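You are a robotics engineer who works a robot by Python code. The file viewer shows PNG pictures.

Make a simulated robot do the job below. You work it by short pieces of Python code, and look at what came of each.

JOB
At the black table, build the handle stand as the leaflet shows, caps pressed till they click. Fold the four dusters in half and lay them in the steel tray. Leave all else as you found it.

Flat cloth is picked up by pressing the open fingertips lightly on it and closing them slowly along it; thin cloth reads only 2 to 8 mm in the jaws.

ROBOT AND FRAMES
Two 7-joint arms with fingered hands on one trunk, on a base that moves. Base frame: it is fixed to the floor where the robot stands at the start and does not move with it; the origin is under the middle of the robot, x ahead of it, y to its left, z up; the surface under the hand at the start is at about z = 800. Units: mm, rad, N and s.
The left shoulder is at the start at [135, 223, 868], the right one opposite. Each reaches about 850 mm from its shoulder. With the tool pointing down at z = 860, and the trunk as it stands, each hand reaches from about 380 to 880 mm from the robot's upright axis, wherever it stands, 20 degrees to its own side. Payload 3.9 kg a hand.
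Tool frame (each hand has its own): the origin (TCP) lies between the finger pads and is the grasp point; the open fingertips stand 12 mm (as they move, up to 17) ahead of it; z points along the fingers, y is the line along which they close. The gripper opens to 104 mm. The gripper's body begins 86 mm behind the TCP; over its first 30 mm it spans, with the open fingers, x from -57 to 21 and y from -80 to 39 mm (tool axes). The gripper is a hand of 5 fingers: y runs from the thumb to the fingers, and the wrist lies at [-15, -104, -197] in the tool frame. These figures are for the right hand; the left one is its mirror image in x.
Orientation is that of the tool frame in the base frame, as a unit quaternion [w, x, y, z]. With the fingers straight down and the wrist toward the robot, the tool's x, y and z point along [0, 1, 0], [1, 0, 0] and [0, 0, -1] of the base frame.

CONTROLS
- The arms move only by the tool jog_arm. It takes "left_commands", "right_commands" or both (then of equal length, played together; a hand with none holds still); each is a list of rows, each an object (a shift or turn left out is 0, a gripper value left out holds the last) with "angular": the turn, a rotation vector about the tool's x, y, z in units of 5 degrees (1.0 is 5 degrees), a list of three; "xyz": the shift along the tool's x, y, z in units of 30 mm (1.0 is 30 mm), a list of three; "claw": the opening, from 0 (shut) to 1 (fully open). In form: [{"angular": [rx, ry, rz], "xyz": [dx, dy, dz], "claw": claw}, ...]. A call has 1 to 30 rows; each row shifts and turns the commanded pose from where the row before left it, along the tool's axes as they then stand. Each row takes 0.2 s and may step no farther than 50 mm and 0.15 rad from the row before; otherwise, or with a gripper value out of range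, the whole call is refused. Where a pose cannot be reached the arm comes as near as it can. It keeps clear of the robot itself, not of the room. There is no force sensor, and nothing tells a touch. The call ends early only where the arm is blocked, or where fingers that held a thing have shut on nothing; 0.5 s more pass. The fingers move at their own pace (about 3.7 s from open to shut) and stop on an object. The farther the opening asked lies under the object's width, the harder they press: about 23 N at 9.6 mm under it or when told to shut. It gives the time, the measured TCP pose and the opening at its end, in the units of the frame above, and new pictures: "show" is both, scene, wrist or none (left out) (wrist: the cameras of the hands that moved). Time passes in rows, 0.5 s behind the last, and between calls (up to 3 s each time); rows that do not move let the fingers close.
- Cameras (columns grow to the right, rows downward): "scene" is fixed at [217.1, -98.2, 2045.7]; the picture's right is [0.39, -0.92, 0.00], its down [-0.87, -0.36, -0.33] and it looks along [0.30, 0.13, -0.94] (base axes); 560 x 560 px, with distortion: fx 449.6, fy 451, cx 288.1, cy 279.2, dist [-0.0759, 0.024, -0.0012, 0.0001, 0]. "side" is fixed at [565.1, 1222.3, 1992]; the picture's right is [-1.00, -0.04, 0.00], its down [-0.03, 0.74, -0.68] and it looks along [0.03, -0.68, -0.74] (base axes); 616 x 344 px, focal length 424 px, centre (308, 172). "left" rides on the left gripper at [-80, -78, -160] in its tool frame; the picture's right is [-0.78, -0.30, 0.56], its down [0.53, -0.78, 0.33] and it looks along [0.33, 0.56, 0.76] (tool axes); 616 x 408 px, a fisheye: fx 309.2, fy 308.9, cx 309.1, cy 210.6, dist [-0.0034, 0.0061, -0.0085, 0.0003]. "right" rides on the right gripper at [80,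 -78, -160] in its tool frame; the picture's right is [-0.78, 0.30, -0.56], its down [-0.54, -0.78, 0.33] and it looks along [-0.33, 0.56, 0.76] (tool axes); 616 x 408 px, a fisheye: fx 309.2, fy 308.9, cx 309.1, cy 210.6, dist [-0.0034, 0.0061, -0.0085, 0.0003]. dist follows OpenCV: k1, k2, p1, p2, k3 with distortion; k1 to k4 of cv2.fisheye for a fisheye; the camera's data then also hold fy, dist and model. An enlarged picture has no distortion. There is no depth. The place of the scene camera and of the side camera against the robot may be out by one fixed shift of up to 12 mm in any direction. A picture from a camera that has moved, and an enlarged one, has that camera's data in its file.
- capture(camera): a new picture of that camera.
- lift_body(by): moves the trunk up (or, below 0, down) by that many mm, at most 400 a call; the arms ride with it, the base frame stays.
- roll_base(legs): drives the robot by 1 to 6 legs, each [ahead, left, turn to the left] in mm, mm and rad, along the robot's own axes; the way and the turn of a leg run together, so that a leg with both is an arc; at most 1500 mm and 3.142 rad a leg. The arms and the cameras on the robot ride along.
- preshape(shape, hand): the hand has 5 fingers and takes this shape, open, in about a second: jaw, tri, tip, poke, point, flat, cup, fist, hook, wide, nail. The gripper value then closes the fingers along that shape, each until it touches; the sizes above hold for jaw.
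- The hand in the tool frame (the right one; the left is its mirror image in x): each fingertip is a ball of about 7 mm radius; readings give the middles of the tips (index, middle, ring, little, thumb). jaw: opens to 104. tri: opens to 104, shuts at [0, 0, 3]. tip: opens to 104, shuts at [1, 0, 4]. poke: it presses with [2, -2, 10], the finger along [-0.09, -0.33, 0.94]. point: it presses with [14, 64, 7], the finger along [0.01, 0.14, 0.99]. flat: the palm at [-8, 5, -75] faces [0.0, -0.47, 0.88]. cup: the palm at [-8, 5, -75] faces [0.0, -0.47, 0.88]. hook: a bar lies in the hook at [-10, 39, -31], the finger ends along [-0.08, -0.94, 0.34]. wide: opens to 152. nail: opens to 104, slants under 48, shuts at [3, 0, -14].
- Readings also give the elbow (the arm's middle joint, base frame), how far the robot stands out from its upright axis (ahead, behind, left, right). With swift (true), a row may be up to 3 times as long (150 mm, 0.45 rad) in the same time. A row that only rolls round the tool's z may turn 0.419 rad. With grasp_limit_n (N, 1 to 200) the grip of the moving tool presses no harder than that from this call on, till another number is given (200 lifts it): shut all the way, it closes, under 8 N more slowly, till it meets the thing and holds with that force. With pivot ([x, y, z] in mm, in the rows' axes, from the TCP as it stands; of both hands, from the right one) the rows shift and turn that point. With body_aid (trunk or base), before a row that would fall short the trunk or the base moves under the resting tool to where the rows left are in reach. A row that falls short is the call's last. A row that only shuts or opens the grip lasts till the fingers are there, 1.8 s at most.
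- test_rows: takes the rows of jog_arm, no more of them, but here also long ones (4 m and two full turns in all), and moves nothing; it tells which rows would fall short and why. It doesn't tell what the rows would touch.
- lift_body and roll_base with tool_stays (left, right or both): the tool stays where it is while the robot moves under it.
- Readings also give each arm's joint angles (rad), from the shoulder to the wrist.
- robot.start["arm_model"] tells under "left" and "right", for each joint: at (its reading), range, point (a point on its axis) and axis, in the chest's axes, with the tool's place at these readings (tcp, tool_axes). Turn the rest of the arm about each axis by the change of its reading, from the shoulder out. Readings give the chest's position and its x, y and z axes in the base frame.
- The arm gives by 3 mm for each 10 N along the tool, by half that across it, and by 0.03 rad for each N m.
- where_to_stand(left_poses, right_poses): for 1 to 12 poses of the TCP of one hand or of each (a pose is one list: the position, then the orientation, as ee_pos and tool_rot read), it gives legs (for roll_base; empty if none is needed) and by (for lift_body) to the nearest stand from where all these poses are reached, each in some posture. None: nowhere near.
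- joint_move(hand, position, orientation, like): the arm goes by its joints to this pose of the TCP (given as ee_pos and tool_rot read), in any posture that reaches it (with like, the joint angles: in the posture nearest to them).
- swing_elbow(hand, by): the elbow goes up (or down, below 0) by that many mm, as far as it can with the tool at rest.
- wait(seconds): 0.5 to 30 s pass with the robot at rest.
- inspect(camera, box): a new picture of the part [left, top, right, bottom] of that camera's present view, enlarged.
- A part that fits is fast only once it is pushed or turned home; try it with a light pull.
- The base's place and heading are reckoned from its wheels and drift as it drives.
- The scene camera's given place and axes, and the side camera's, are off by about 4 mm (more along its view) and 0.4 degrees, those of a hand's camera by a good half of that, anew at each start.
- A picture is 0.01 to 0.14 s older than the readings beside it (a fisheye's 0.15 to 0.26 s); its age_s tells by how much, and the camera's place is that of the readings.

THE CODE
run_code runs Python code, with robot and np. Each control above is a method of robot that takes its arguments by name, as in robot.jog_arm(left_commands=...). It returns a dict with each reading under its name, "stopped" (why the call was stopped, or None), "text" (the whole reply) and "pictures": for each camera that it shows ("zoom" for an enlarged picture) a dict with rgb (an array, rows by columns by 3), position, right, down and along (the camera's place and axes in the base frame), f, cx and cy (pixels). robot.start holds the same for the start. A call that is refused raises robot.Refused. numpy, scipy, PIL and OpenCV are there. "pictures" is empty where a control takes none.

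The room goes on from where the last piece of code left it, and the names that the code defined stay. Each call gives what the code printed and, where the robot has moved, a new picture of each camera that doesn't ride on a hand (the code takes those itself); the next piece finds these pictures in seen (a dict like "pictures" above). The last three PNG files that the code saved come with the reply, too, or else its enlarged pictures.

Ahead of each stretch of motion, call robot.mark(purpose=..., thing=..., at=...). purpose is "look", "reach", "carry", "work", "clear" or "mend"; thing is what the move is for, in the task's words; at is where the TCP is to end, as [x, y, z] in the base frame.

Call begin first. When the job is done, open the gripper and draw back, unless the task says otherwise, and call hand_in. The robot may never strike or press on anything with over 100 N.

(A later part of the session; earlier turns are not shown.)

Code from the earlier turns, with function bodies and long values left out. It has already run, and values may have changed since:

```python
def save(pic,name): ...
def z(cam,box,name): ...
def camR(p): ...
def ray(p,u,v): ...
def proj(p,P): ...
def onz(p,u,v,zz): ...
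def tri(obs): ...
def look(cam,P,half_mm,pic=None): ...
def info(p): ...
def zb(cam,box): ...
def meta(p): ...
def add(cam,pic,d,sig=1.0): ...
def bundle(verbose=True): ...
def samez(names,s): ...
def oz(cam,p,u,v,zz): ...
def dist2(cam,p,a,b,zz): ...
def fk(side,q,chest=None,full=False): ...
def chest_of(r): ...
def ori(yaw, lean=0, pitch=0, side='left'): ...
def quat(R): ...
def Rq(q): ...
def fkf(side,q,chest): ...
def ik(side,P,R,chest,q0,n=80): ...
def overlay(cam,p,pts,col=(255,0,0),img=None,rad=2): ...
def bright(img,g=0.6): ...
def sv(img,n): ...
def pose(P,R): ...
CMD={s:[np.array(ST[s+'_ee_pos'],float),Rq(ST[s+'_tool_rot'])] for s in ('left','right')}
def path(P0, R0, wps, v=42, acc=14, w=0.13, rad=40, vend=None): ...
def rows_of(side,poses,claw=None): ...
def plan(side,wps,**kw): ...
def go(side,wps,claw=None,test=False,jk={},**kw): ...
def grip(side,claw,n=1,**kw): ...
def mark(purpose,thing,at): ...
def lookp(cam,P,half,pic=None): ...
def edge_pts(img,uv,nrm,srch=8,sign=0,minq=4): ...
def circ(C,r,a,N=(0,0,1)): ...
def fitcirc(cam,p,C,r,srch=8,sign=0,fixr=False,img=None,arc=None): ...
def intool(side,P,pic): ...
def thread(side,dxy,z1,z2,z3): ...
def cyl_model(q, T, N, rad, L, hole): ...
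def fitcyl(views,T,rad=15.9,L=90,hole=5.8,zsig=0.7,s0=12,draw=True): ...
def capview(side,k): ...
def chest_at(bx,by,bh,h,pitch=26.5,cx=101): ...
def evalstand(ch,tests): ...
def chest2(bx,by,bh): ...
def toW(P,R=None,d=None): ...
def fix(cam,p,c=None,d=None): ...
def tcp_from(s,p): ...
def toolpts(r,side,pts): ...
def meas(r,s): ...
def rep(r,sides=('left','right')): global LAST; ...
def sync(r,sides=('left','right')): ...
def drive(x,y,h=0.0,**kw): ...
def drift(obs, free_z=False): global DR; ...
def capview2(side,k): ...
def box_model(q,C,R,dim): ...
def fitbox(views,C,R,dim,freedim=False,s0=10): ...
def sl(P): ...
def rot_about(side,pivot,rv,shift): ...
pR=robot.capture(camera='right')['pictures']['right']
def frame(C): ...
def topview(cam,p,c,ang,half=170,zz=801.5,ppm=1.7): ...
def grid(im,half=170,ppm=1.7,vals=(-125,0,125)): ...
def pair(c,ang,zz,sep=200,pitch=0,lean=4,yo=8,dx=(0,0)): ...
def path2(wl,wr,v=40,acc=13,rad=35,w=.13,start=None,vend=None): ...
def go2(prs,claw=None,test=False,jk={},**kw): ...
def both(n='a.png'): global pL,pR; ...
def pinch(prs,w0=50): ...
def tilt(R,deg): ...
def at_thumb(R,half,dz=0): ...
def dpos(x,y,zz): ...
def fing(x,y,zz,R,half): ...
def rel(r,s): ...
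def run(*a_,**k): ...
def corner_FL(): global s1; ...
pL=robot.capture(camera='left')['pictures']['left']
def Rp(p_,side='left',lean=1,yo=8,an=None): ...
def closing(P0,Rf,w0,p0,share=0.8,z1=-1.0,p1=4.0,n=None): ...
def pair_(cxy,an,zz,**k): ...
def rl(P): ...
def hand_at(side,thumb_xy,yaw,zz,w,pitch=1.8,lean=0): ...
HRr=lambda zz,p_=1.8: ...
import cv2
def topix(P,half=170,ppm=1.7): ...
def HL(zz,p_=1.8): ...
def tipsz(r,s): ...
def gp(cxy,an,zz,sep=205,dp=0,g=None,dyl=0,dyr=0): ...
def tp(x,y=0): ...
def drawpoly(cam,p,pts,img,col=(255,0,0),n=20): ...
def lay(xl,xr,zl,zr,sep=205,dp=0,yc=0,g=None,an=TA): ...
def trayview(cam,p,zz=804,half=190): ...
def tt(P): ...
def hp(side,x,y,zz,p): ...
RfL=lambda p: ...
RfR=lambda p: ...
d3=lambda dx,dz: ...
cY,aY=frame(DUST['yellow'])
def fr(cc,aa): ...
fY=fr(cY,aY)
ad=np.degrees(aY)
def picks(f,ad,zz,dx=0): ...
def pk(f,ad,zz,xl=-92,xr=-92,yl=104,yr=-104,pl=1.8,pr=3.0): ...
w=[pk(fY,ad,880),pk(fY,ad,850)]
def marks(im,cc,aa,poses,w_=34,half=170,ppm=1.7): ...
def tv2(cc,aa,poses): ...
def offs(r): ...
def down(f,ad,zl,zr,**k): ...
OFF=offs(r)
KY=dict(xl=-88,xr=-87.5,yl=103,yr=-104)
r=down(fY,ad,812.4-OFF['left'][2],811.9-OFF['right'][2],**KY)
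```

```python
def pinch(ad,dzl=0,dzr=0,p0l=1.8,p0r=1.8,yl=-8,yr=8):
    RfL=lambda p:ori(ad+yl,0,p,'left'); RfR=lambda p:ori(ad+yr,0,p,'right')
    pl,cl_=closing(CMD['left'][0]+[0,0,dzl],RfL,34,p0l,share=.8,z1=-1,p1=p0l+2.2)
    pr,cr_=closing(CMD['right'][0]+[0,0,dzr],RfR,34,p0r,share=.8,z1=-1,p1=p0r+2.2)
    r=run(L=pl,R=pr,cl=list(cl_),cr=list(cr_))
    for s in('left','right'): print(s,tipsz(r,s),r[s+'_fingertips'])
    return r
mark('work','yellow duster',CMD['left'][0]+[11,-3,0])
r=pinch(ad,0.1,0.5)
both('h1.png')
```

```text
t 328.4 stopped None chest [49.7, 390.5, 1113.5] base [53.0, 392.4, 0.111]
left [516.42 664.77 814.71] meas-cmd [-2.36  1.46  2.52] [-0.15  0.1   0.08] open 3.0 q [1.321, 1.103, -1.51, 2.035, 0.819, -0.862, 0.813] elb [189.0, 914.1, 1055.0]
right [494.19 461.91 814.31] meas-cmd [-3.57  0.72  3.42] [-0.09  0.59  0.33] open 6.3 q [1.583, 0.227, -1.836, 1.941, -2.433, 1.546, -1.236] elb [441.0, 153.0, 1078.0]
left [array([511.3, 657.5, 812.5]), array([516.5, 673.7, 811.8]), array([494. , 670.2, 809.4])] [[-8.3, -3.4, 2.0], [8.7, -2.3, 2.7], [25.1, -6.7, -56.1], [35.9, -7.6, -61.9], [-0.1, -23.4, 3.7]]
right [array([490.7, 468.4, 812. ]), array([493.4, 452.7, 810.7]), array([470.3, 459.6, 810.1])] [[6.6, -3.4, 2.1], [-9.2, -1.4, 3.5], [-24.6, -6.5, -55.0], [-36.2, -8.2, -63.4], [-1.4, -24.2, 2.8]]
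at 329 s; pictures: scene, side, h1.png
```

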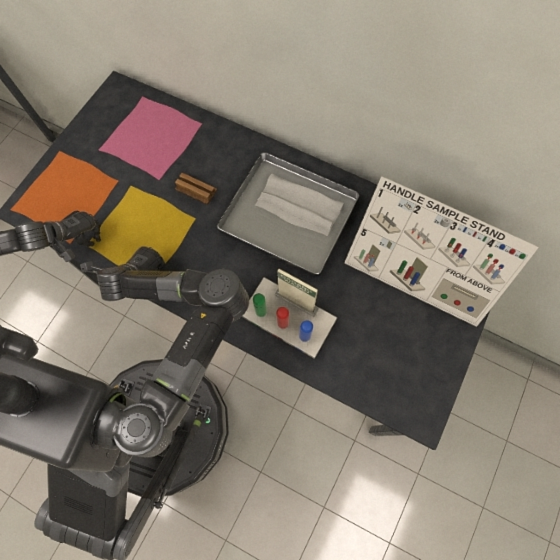

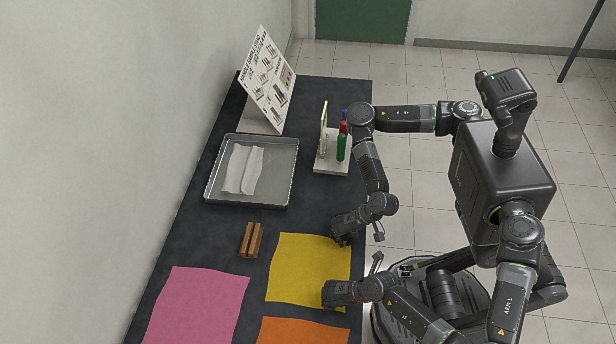

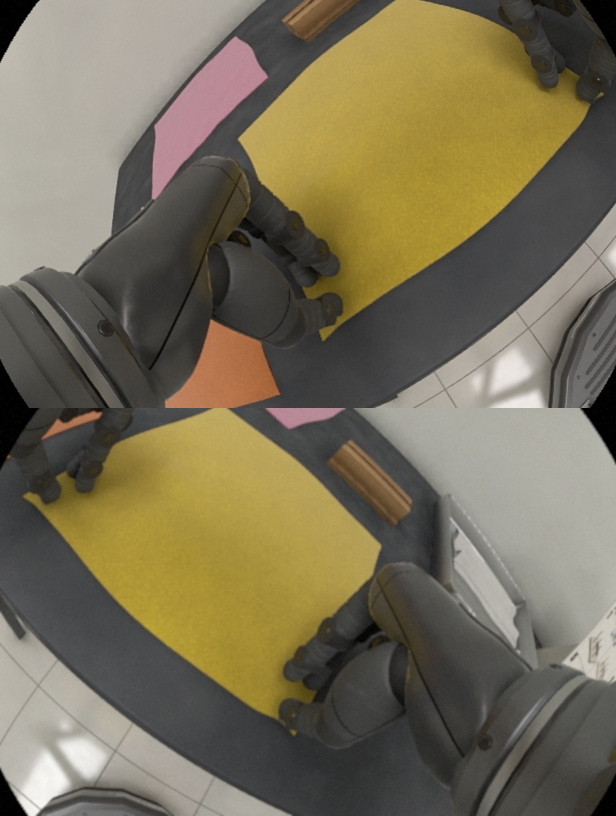

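```python
sv(tv2(cY,aY,pk(fY,ad,813,**KY)),'t.png')
a=robot.inspect(camera='right',box=[10,40,130,160])['pictures']['zoom']
b=robot.inspect(camera='left',box=[500,30,610,140])['pictures']['zoom']
sv(np.hstack([bright(a['rgb'],1.),bright(b['rgb'],1.)]),'za.png')
d2=robot.inspect(camera='side',box=[255,225,375,330])['pictures']['zoom']; sv(bright(d2['rgb'],1.),'zd.png')
```

```text
at 329 s; pictures: t.png, za.png, zd.png
```

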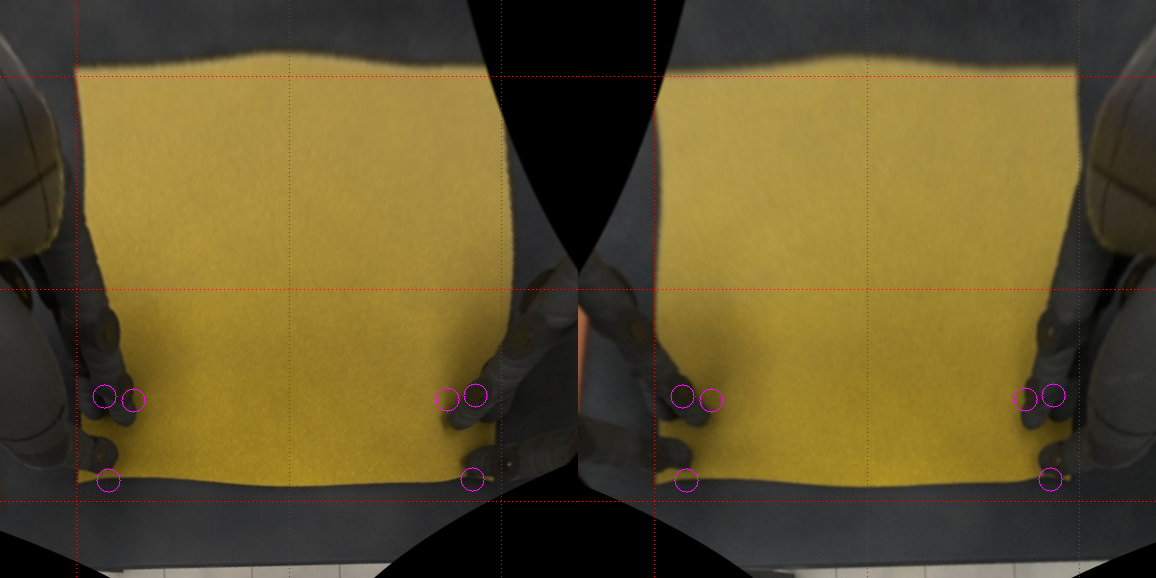

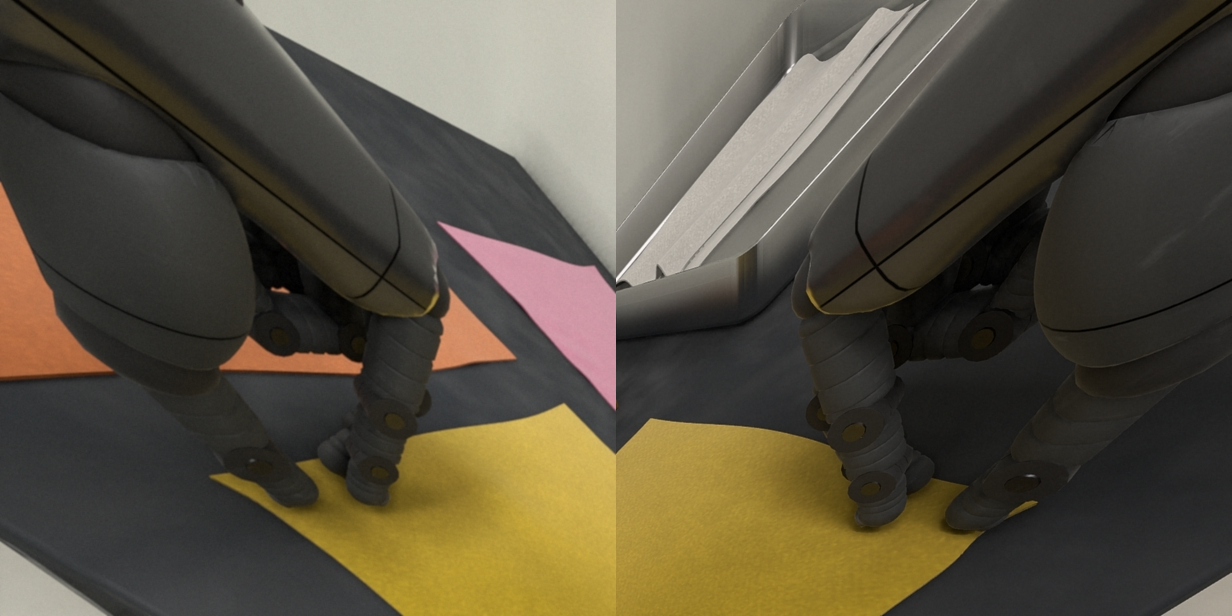

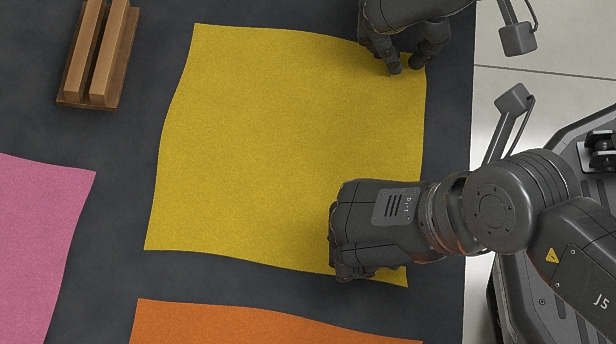

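```python
mark('mend','yellow duster',CMD['left'][0])
PL1=CMD['left'][0].copy(); PR1=CMD['right'][0].copy()
RfL=lambda p:ori(ad-8,0,p,'left'); RfR=lambda p:ori(ad+8,0,p,'right')
def zz_(P,z): return np.r_[P[:2],z]
eL=RfL(0)[:,1]; eR=RfR(0)[:,1]
L=[(zz_(PL1-eL*1.5,814.6),RfL(4))]*5+[(zz_(PL1-eL*1.5,813.8),RfL(2)),(zz_(PL1-eL*1.5,813.1),RfL(.6))]
Rr=[(zz_(PR1-eR*2.5,813.6),RfR(4))]*5+[(zz_(PR1-eR*2.5,812.6),RfR(2.2)),(zz_(PR1-eR*2.5,811.7),RfR(.9))]
r=run(L=L,R=Rr,cl=34,cr=34)
for s in('left','right'): print(s,'defl',(meas(r,s)[0]-CMD[s][0])[2]-OFF[s][2],tipsz(r,s),r[s+'_fingertips'])
both('h1.png')
sv(tv2(cY,aY,{s:meas(r,s) for s in('left','right')}),'t.png')
```

```text
t 330.5 stopped None chest [52.0, 390.6, 1113.5] base [53.0, 392.4, 0.111]
left [516.32 664.87 813.51] meas-cmd [-1.01  1.2   0.41] [-0.1  -0.04  0.09] open 34.0 q [1.346, 1.08, -1.513, 2.012, 0.892, -0.913, 0.771] elb [197.0, 911.0, 1057.0]
right [495.49 460.81 813.71] meas-cmd [ 0.23 -0.29  2.01] [ 0.15 -0.07  0.25] open 34.6 q [1.585, 0.237, -1.819, 1.929, -2.389, 1.529, -1.26] elb [441.0, 149.0, 1079.0]
left defl 1.1000000000000227 [array([537.2, 650.3, 810.1]), array([541.6, 667.7, 810.2]), array([492. , 670.3, 810.1])] [[-9.1, 23.7, 3.7], [8.9, 23.8, 3.6], [25.3, -7.5, -55.0], [35.9, -7.6, -61.9], [-0.6, -25.0, 3.1]]
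right defl 1.4999999999998863 [array([520.3, 471. , 809.5]), array([519.7, 452.7, 810.1]), array([470. , 460.4, 809.9])] [[9.2, 25.1, 4.7], [-9.0, 23.8, 4.0], [-24.6, -6.5, -55.0], [-37.5, -8.1, -61.5], [0.5, -25.5, 3.4]]
at 330 s; pictures: scene, side, h1.png, t.png
```

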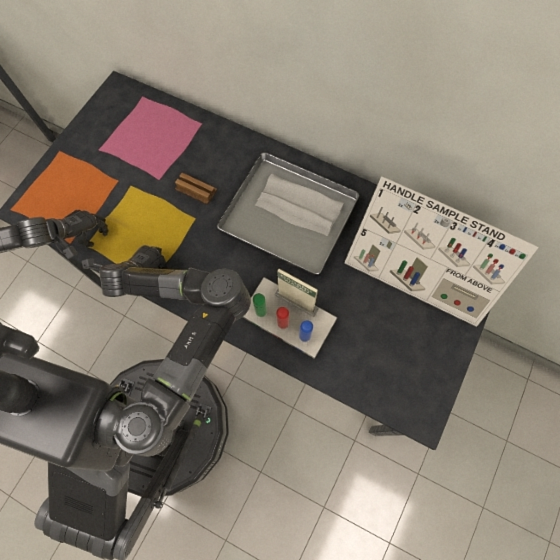

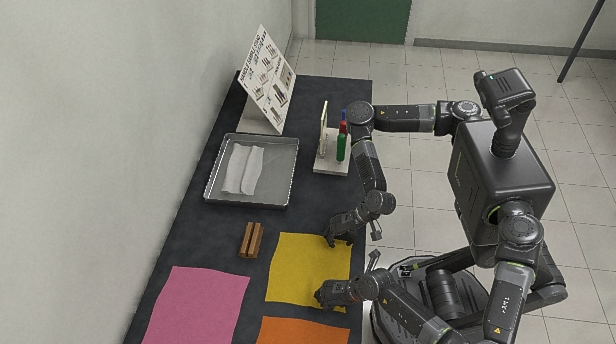

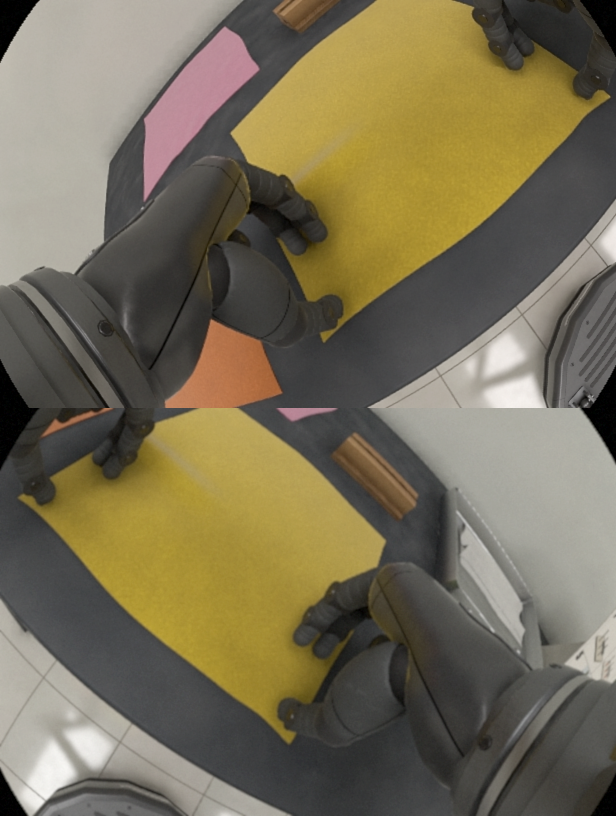

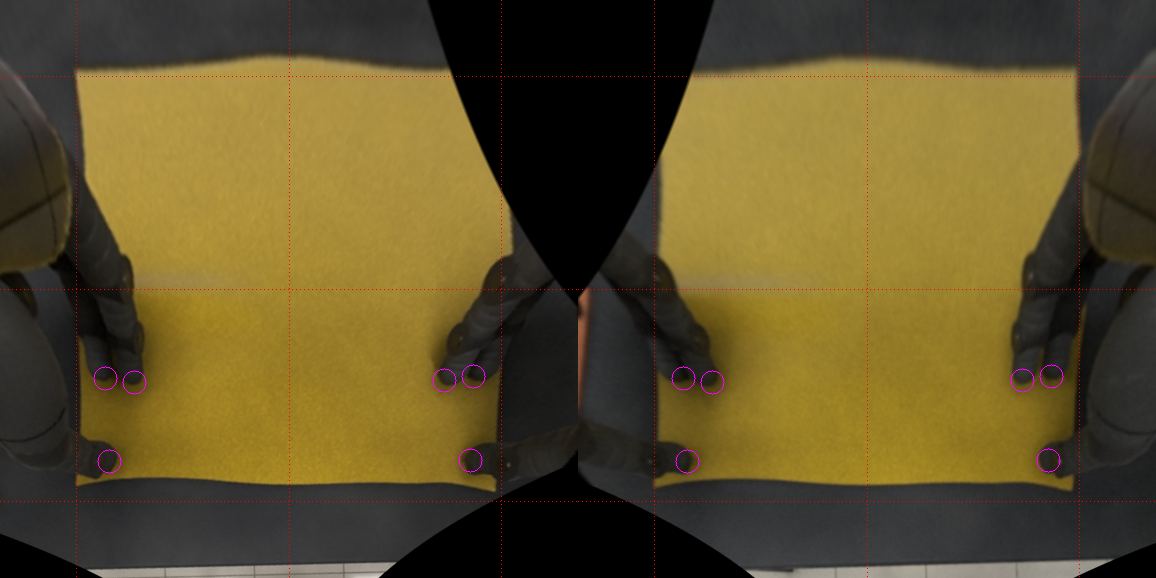

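```python
mark('work','yellow duster',CMD['left'][0]+[11,-3,0])
r=pinch(ad,0,0.2,0.6,0.9)
both('h1.png')
```

```text
t 332.8 stopped None chest [52.1, 390.4, 1113.5] base [53.1, 392.4, 0.109]
left [530.32 661.75 814.01] meas-cmd [-0.2   1.38  1.91] [-0.25 -0.19 -0.08] open 0.0 q [1.33, 1.063, -1.503, 1.986, 0.855, -0.874, 0.784] elb [201.0, 909.0, 1053.0]
right [508.39 460.79 812.01] meas-cmd [-0.47 -0.77  1.11] [0.1  0.35 0.09] open 5.0 q [1.585, 0.237, -1.833, 1.902, -2.423, 1.511, -1.265] elb [441.0, 149.0, 1079.0]
left [array([531.6, 650.8, 809.1]), array([535.1, 668.3, 807.7]), array([526.3, 662. , 809.9])] [[-10.3, 3.7, 5.1], [7.5, 2.7, 6.4], [25.1, -6.4, -54.7], [37.8, -7.6, -62.3], [-0.7, -4.2, 3.9]]
right [array([516.8, 471.4, 809.4]), array([515.8, 453.1, 809.9]), array([506.4, 462.2, 812.2])] [[10.3, 8.6, 3.0], [-7.9, 7.0, 2.4], [-25.2, -5.8, -65.2], [-36.7, -6.5, -69.0], [1.5, -1.9, -0.3]]
at 333 s; pictures: scene, side, h1.png
```

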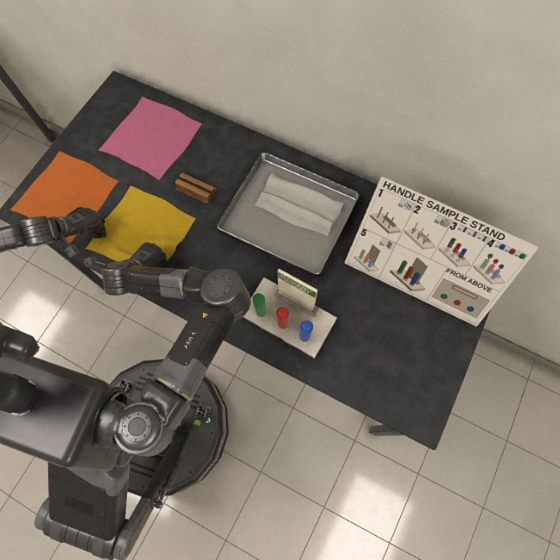

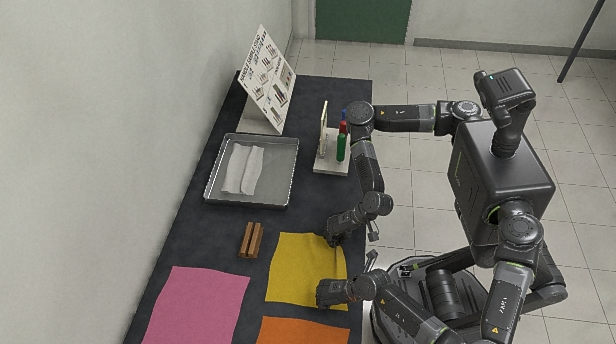

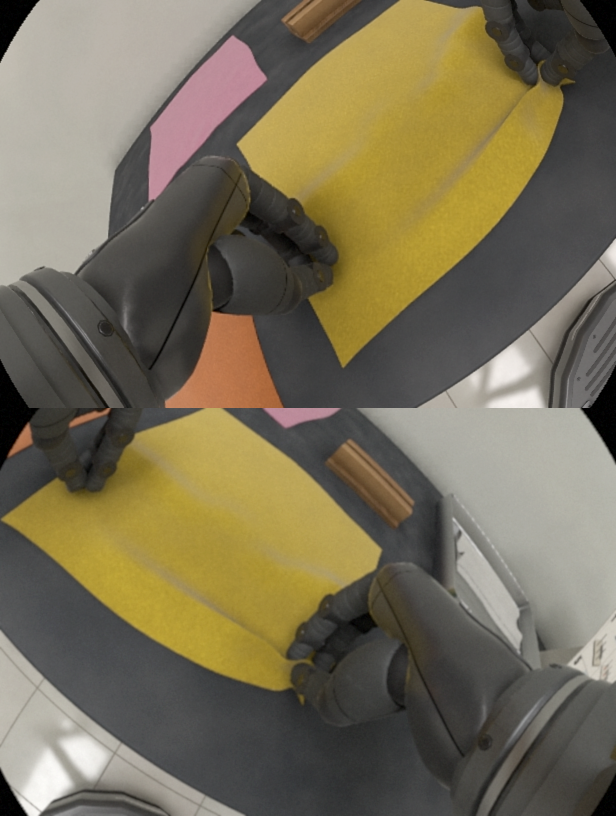

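```python
sv(tv2(cY,aY,{}),'t.png')
d2=robot.inspect(camera='side',box=[255,225,375,330])['pictures']['zoom']; sv(bright(d2['rgb'],1.),'zd.png')
print(OFF,[ (np.array(meas(r,s)[0]-cY)@np.array([np.cos(aY),np.sin(aY),0]),np.array(meas(r,s)[0]-cY)@np.array([-np.sin(aY),np.cos(aY),0])) for s in('left','right')])
```

```text
{'left': array([-0.49,  1.86, -0.69]), 'right': array([-0.01, -0.47,  0.51])} [(np.float64(-62.89868712591104), np.float64(100.777223005821)), (np.float64(-63.42320629547129), np.float64(-101.3793620455711))]
at 333 s; pictures: t.png, zd.png
```

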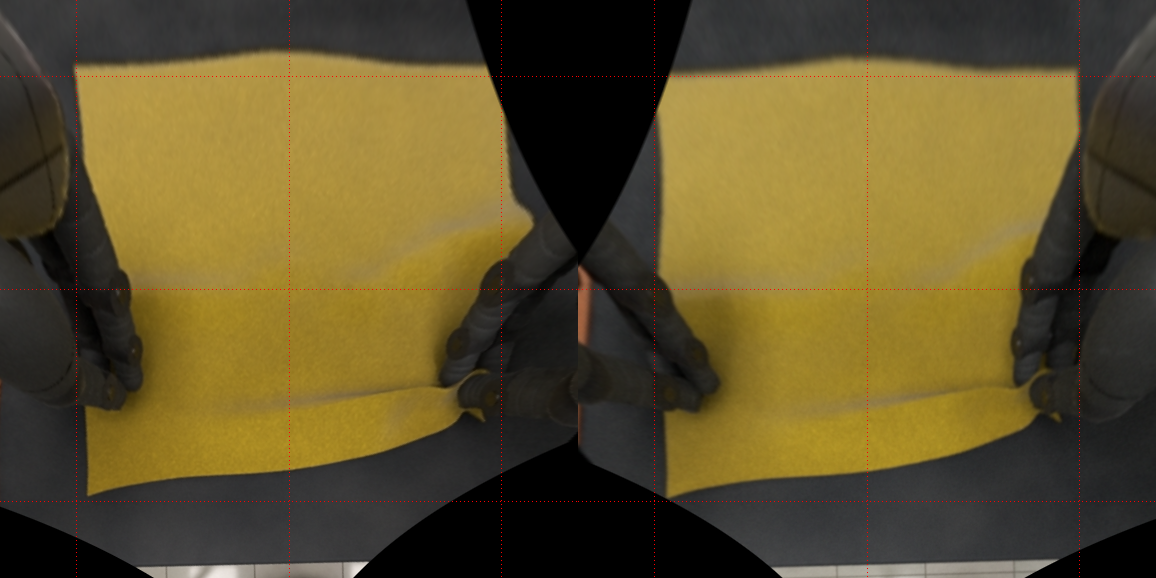

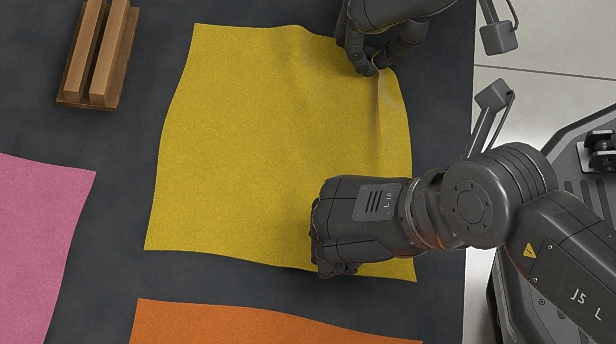

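```python
mark('mend','yellow duster',fY(-80,99,813))
P0=fY(-80,99,0); Pn=CMD['left'][0].copy()
L=[(zz_(Pn,816),RfL(2.8)),(zz_(Pn,819),RfL(2.5))]+[(zz_(Pn+(P0-Pn)*t,819.5),RfL(2.5-1.2*t)) for t in(.2,.45,.7,.9,1)]+[(zz_(P0,816.5),RfL(1.3)),(zz_(P0,814.3),RfL(1.3)),(zz_(P0,813.2),RfL(1.3))]
cl=[0,4,12,20,28,34,34,34,34,34]
r=run(L=L,cl=cl)
s='left'; print(s,'defl',(meas(r,s)[0]-CMD[s][0])[2]-OFF[s][2],tipsz(r,s),r[s+'_fingertips'])
both('h1.png')
sv(tv2(cY,aY,{s:meas(r,s) for s in('left',)}),'t.png')
```

```text
t 335.1 stopped None chest [51.9, 390.4, 1113.5] base [53.1, 392.4, 0.111]
left [512.22 663.18 814.11] meas-cmd [-0.9   1.39  0.91] [-0.19 -0.15  0.01] open 32.3 q [1.326, 1.094, -1.501, 2.037, 0.862, -0.908, 0.789] elb [192.0, 913.0, 1056.0]
left defl 1.599999999999909 [array([534. , 649. , 811.3]), array([537. , 666.8, 811.7]), array([487.9, 669.4, 810.7])] [[-8.5, 24.5, 3.5], [9.5, 23.1, 3.0], [24.1, -7.3, -55.8], [35.4, -8.4, -62.2], [0.1, -25.2, 2.8]]
at 335 s; pictures: scene, side, h1.png, t.png
```

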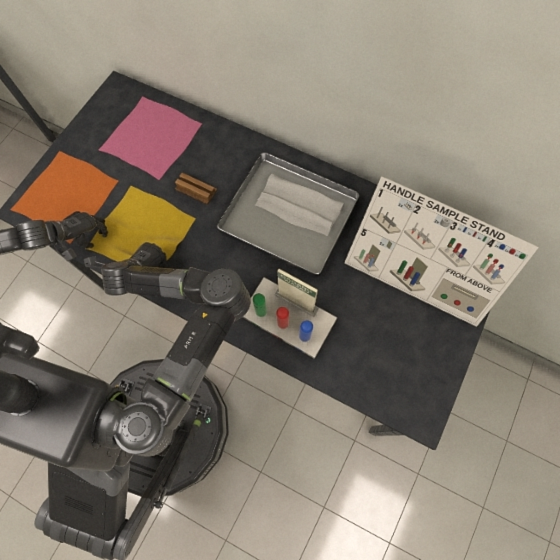

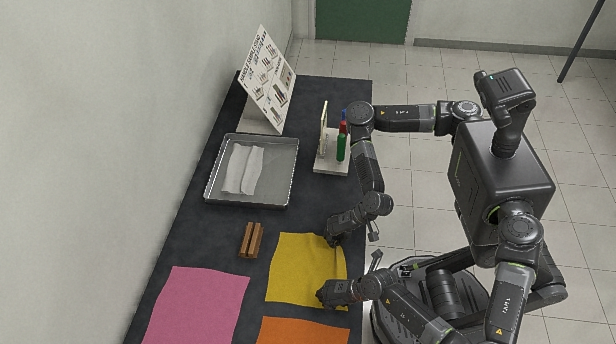

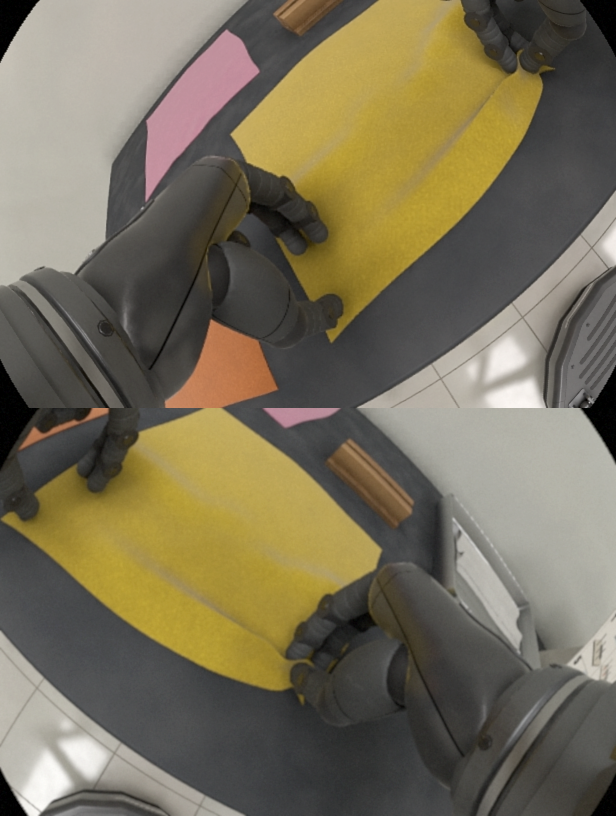

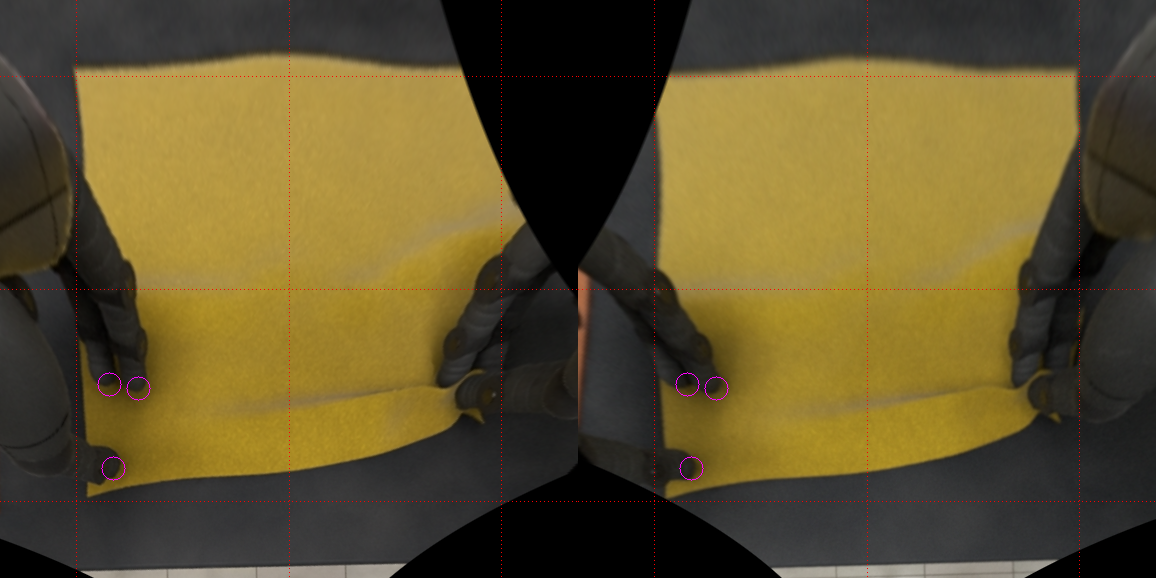

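```python
mark('work','yellow duster',CMD['left'][0]+[11,-3,0])
pl,cl_=closing(CMD['left'][0]+[0,0,0.3],RfL,34,1.2,share=.8,z1=-1,p1=3.8)
r=run(L=pl[:3],cl=list(cl_[:3]))
s='left'; print(s,'defl',(meas(r,s)[0]-CMD[s][0])[2]-OFF[s][2],tipsz(r,s),r[s+'_fingertips'])
both('h1.png')
sv(tv2(cY,aY,{}),'t.png')
```

```text
t 336.2 stopped None chest [51.6, 390.4, 1113.5] base [53.0, 392.4, 0.111]
left [517.72 661.57 813.01] meas-cmd [-1.06  1.19 -0.06] [-0.32  0.09  0.01] open 24.1 q [1.323, 1.08, -1.497, 2.019, 0.86, -0.897, 0.789] elb [196.0, 911.0, 1054.0]
left defl 0.6285714285714903 [array([531.8, 650.2, 810.2]), array([537.4, 665.9, 809.6]), array([501.9, 665.9, 810.1])] [[-7.6, 16.3, 3.4], [9.0, 17.9, 4.0], [24.7, -7.4, -54.6], [35.4, -8.4, -62.2], [0.4, -16.5, 2.4]]
at 336 s; pictures: scene, side, h1.png, t.png
```

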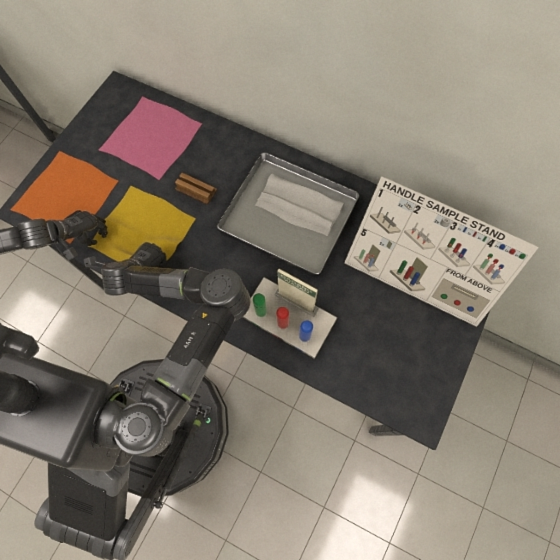

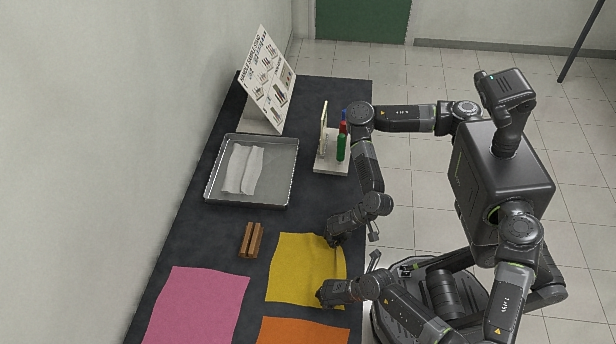

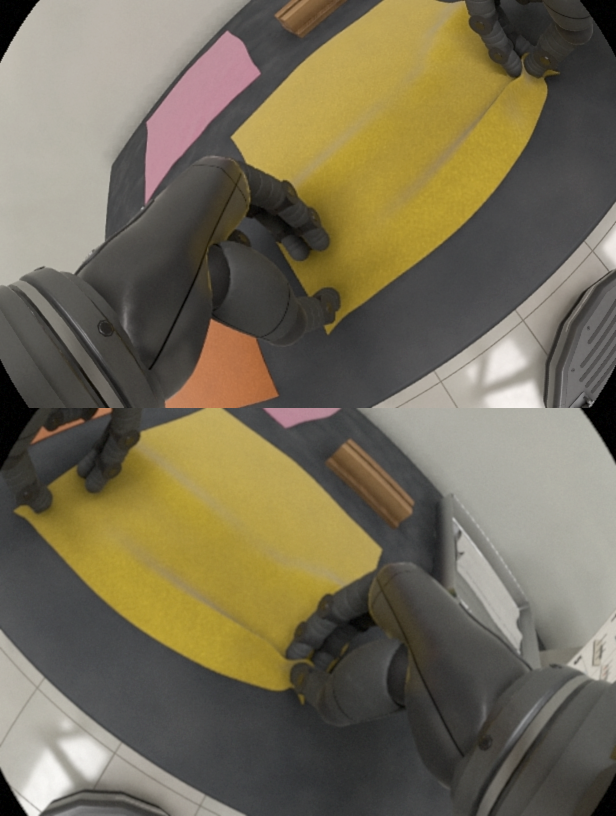

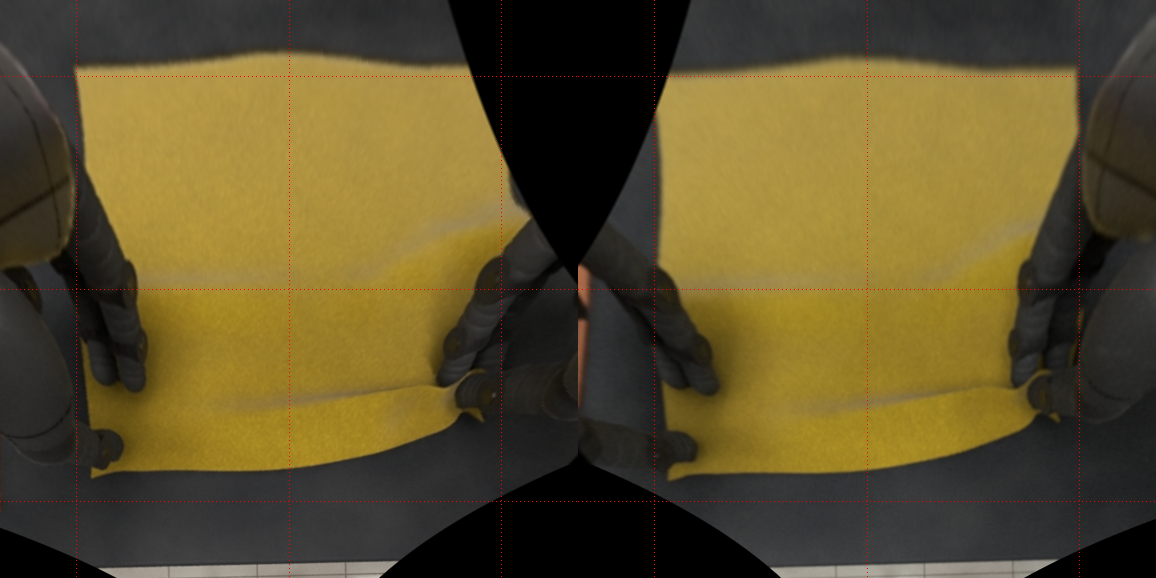

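```python
def rp(R,dp): 
    return R
rest=[]
for i,(P,R) in enumerate(pl[3:]):
    p_=np.degrees(np.arcsin(R[2,1]))+0.7
    rest.append((P+[0,0,-0.6-0.1*min(i,3)],RfL(p_)))
r=run(L=rest,cl=list(cl_[3:]))
s='left'; print(s,'defl',(meas(r,s)[0]-CMD[s][0])[2]-OFF[s][2],tipsz(r,s),r[s+'_fingertips'])
both('h1.png')
```

```text
t 338.0 stopped None chest [51.0, 390.3, 1113.5] base [53.0, 392.4, 0.111]
left [523.92 659.66 813.71] meas-cmd [-2.4   1.18  2.11] [-0.34  0.05 -0.02] open 0.0 q [1.302, 1.082, -1.489, 2.019, 0.806, -0.862, 0.815] elb [194.0, 911.0, 1051.0]
left defl 2.7999999999999545 [array([522.2, 650.4, 810.4]), array([527.2, 668.5, 810.3]), array([518.1, 661.3, 810.4])] [[-9.4, 0.3, 3.4], [9.4, 0.8, 3.4], [25.7, -6.8, -55.1], [36.8, -8.2, -62.9], [0.2, -6.3, 2.8]]
at 339 s; pictures: scene, side, h1.png
```

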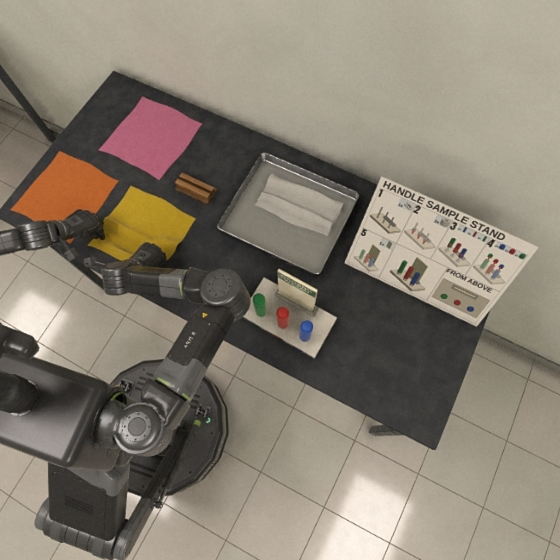

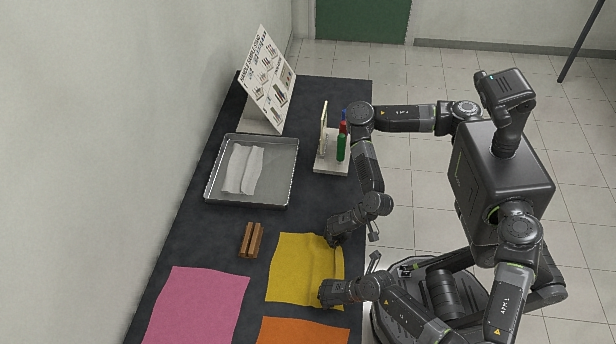

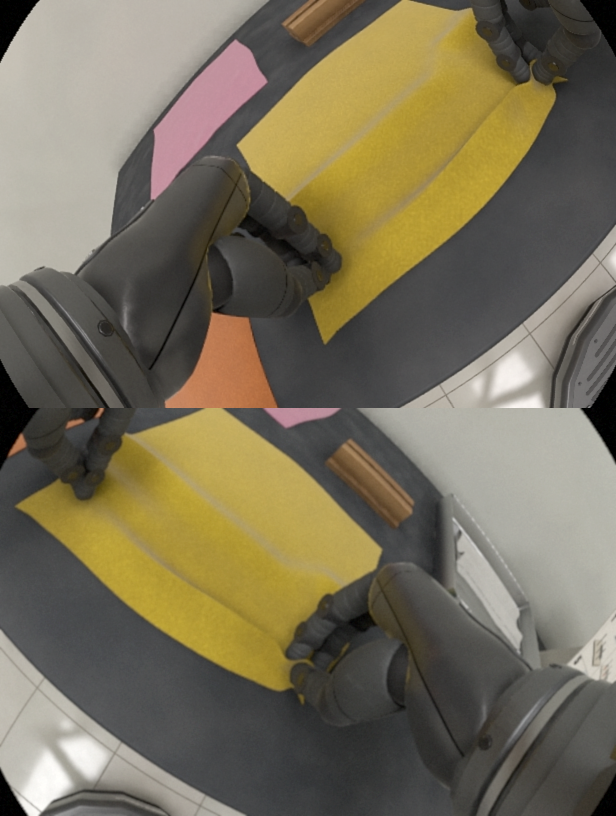

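```python
mark('mend','yellow duster',fY(-74,99,813))
P0=fY(-73,98,0); Pn=CMD['left'][0].copy()
L=[(zz_(Pn,815.5),RfL(4.3)),(zz_(Pn,819),RfL(3.5))]+[(zz_(Pn+(P0-Pn)*t,821),RfL(3.5-2.2*t)) for t in(.15,.3,.5,.7,.85,1,1)]
cl=[0,4,12,20,28,36,44,44,44]
r=run(L=L,cl=cl)
print(r['left_fingertips']); OFF['left']=offs(r)['left']; print(OFF)
both('h1.png')
sv(np.hstack([marks(grid(topview(s,p,cY,aY)),cY,aY,{'left':meas(r,'left')},44) for s,p in(('left',pL),('right',pR))]),'t.png')
a=robot.inspect(camera='right',box=[0,30,160,170])['pictures']['zoom']; sv(a['rgb'],'za.png')
```

```text
t 343.0 stopped None chest [52.0, 390.5, 1113.5] base [53.0, 392.4, 0.111]
left [519.82 660.07 820.41] meas-cmd [-0.16  0.01 -0.59] [ 0.06 -0.1   0.09] open 43.6 q [1.337, 1.072, -1.487, 2.019, 0.883, -0.929, 0.777] elb [198.9, 910.0, 1055.0]
[[-8.7, 28.9, 3.5], [9.2, 29.2, 4.3], [24.8, -7.3, -54.8], [36.1, -7.8, -62.0], [0.3, -29.6, 2.5]]
{'left': array([-0.16,  0.01, -0.59]), 'right': array([-0.01, -0.47,  0.51])}
at 343 s; pictures: scene, side, h1.png, t.png, za.png
```

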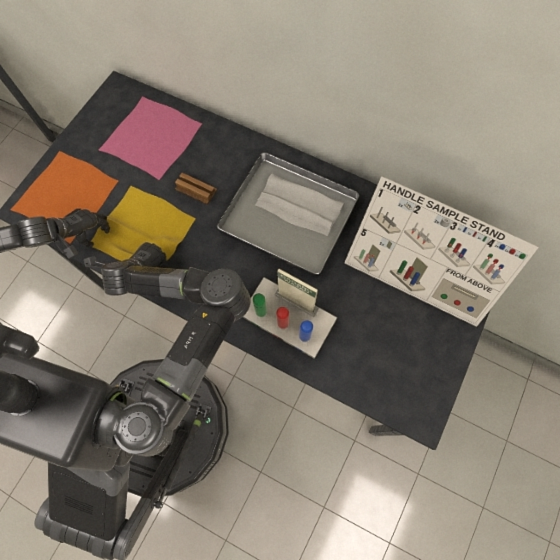

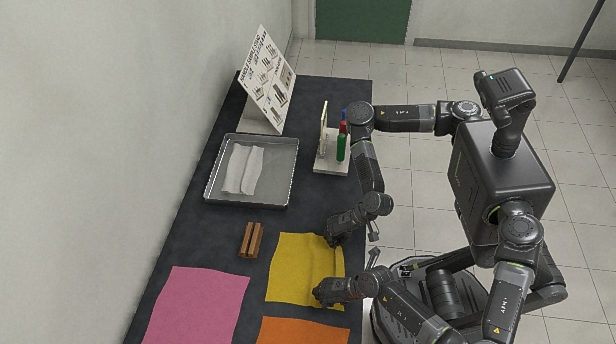

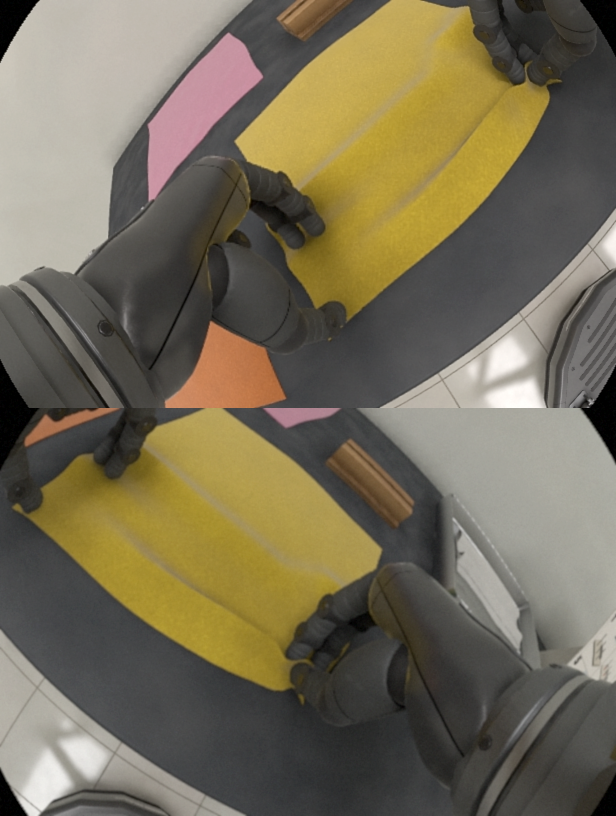

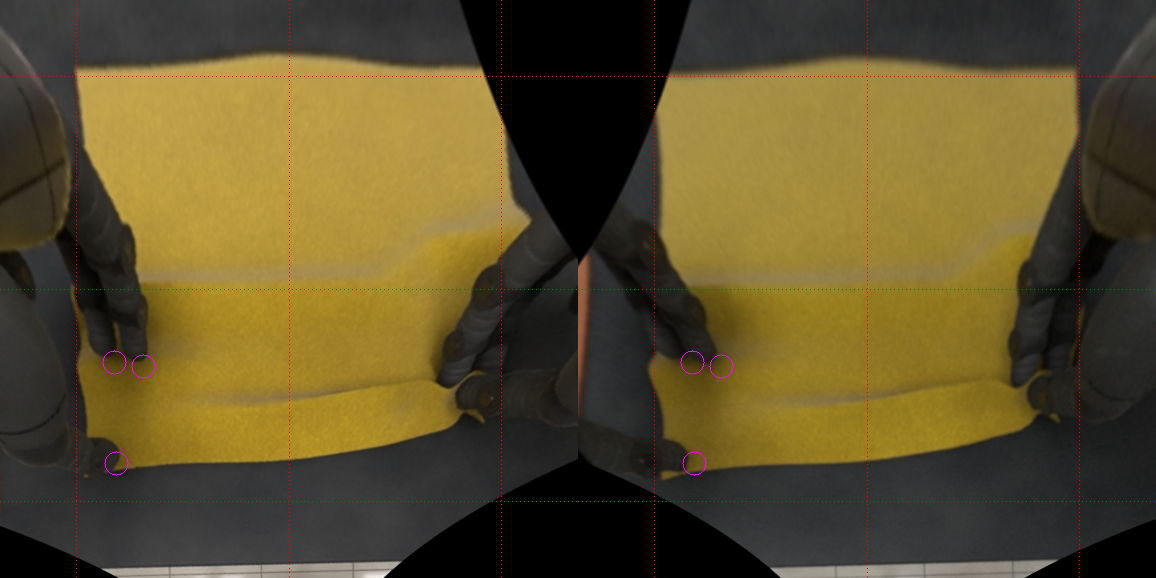

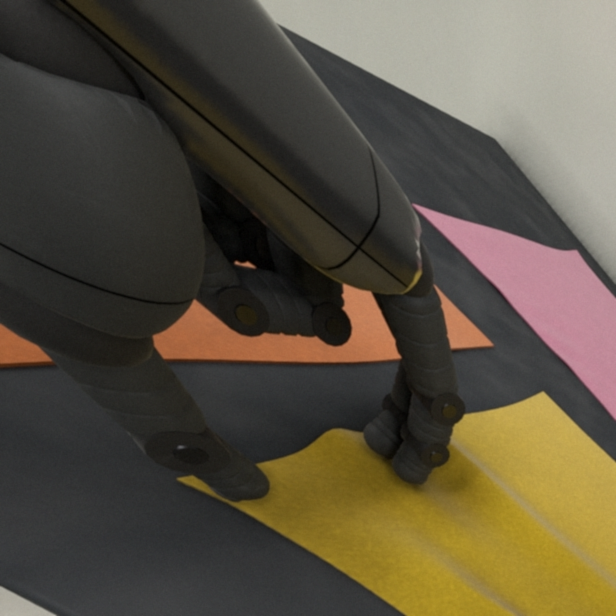

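```python
P0=fY(-71.5,98,0)
r=run(L=[(zz_(P0,816.5),RfL(1.1)),(zz_(P0,814),RfL(1.1)),(zz_(P0,812.8),RfL(1.1))],cl=44)
s='left'; d_=(meas(r,s)[0]-CMD[s][0])[2]-OFF[s][2]; print(s,'defl',d_,tipsz(r,s),r[s+'_fingertips'])
mark('work','yellow duster',CMD['left'][0]+[14,-3,0])
pl,cl_=closing(CMD['left'][0]+[0,0,np.clip(d_-1.2,-.8,.8)],RfL,44,1.1,share=.85,z1=-1.2,p1=3.8)
print(len(pl))
r=run(L=pl[:5],cl=list(cl_[:5]))
print(s,'defl',(meas(r,s)[0]-CMD[s][0])[2]-OFF[s][2],tipsz(r,s),r[s+'_fingertips'])
both('h1.png')
sv(tv2(cY,aY,{}),'t.png')
a=robot.inspect(camera='right',box=[0,30,160,170])['pictures']['zoom']; sv(a['rgb'],'za.png')
```

```text
t 343.8 stopped None chest [51.9, 390.5, 1113.5] base [53.0, 392.4, 0.111]
left [521.22 659.46 813.51] meas-cmd [-0.26 -0.43  0.71] [-0.14 -0.27  0.02] open 43.6 q [1.323, 1.063, -1.489, 2.007, 0.869, -0.916, 0.78] elb [201.0, 908.0, 1052.0]
left defl 1.3000000000000682 [array([547.2, 644. , 810.7]), array([551.9, 661.3, 809.9]), array([492.6, 666.9, 810.3])] [[-8.7, 28.9, 3.5], [9.2, 29.2, 4.3], [24.8, -7.3, -54.8], [36.1, -7.8, -62.0], [0.3, -29.6, 2.5]]
11
t 345.3 stopped None chest [52.0, 390.5, 1113.5] base [53.0, 392.4, 0.111]
left [531.31 657.85 811.31] meas-cmd [-0.24  0.48 -0.92] [ 0.1  -0.08  0.09] open 19.1 q [1.316, 1.042, -1.485, 1.977, 0.853, -0.902, 0.782] elb [206.0, 905.0, 1049.0]
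left defl -0.33333333333337123 [array([541.8, 646.7, 809.7]), array([546.2, 663.7, 811.6]), array([526.9, 657.8, 812.3])] [[-8.3, 12.8, 2.1], [9.3, 13.0, 0.2], [24.6, -6.9, -58.7], [35.7, -7.3, -64.2], [-1.1, -4.2, -1.2]]
at 345 s; pictures: scene, side, h1.png, t.png, za.png
```

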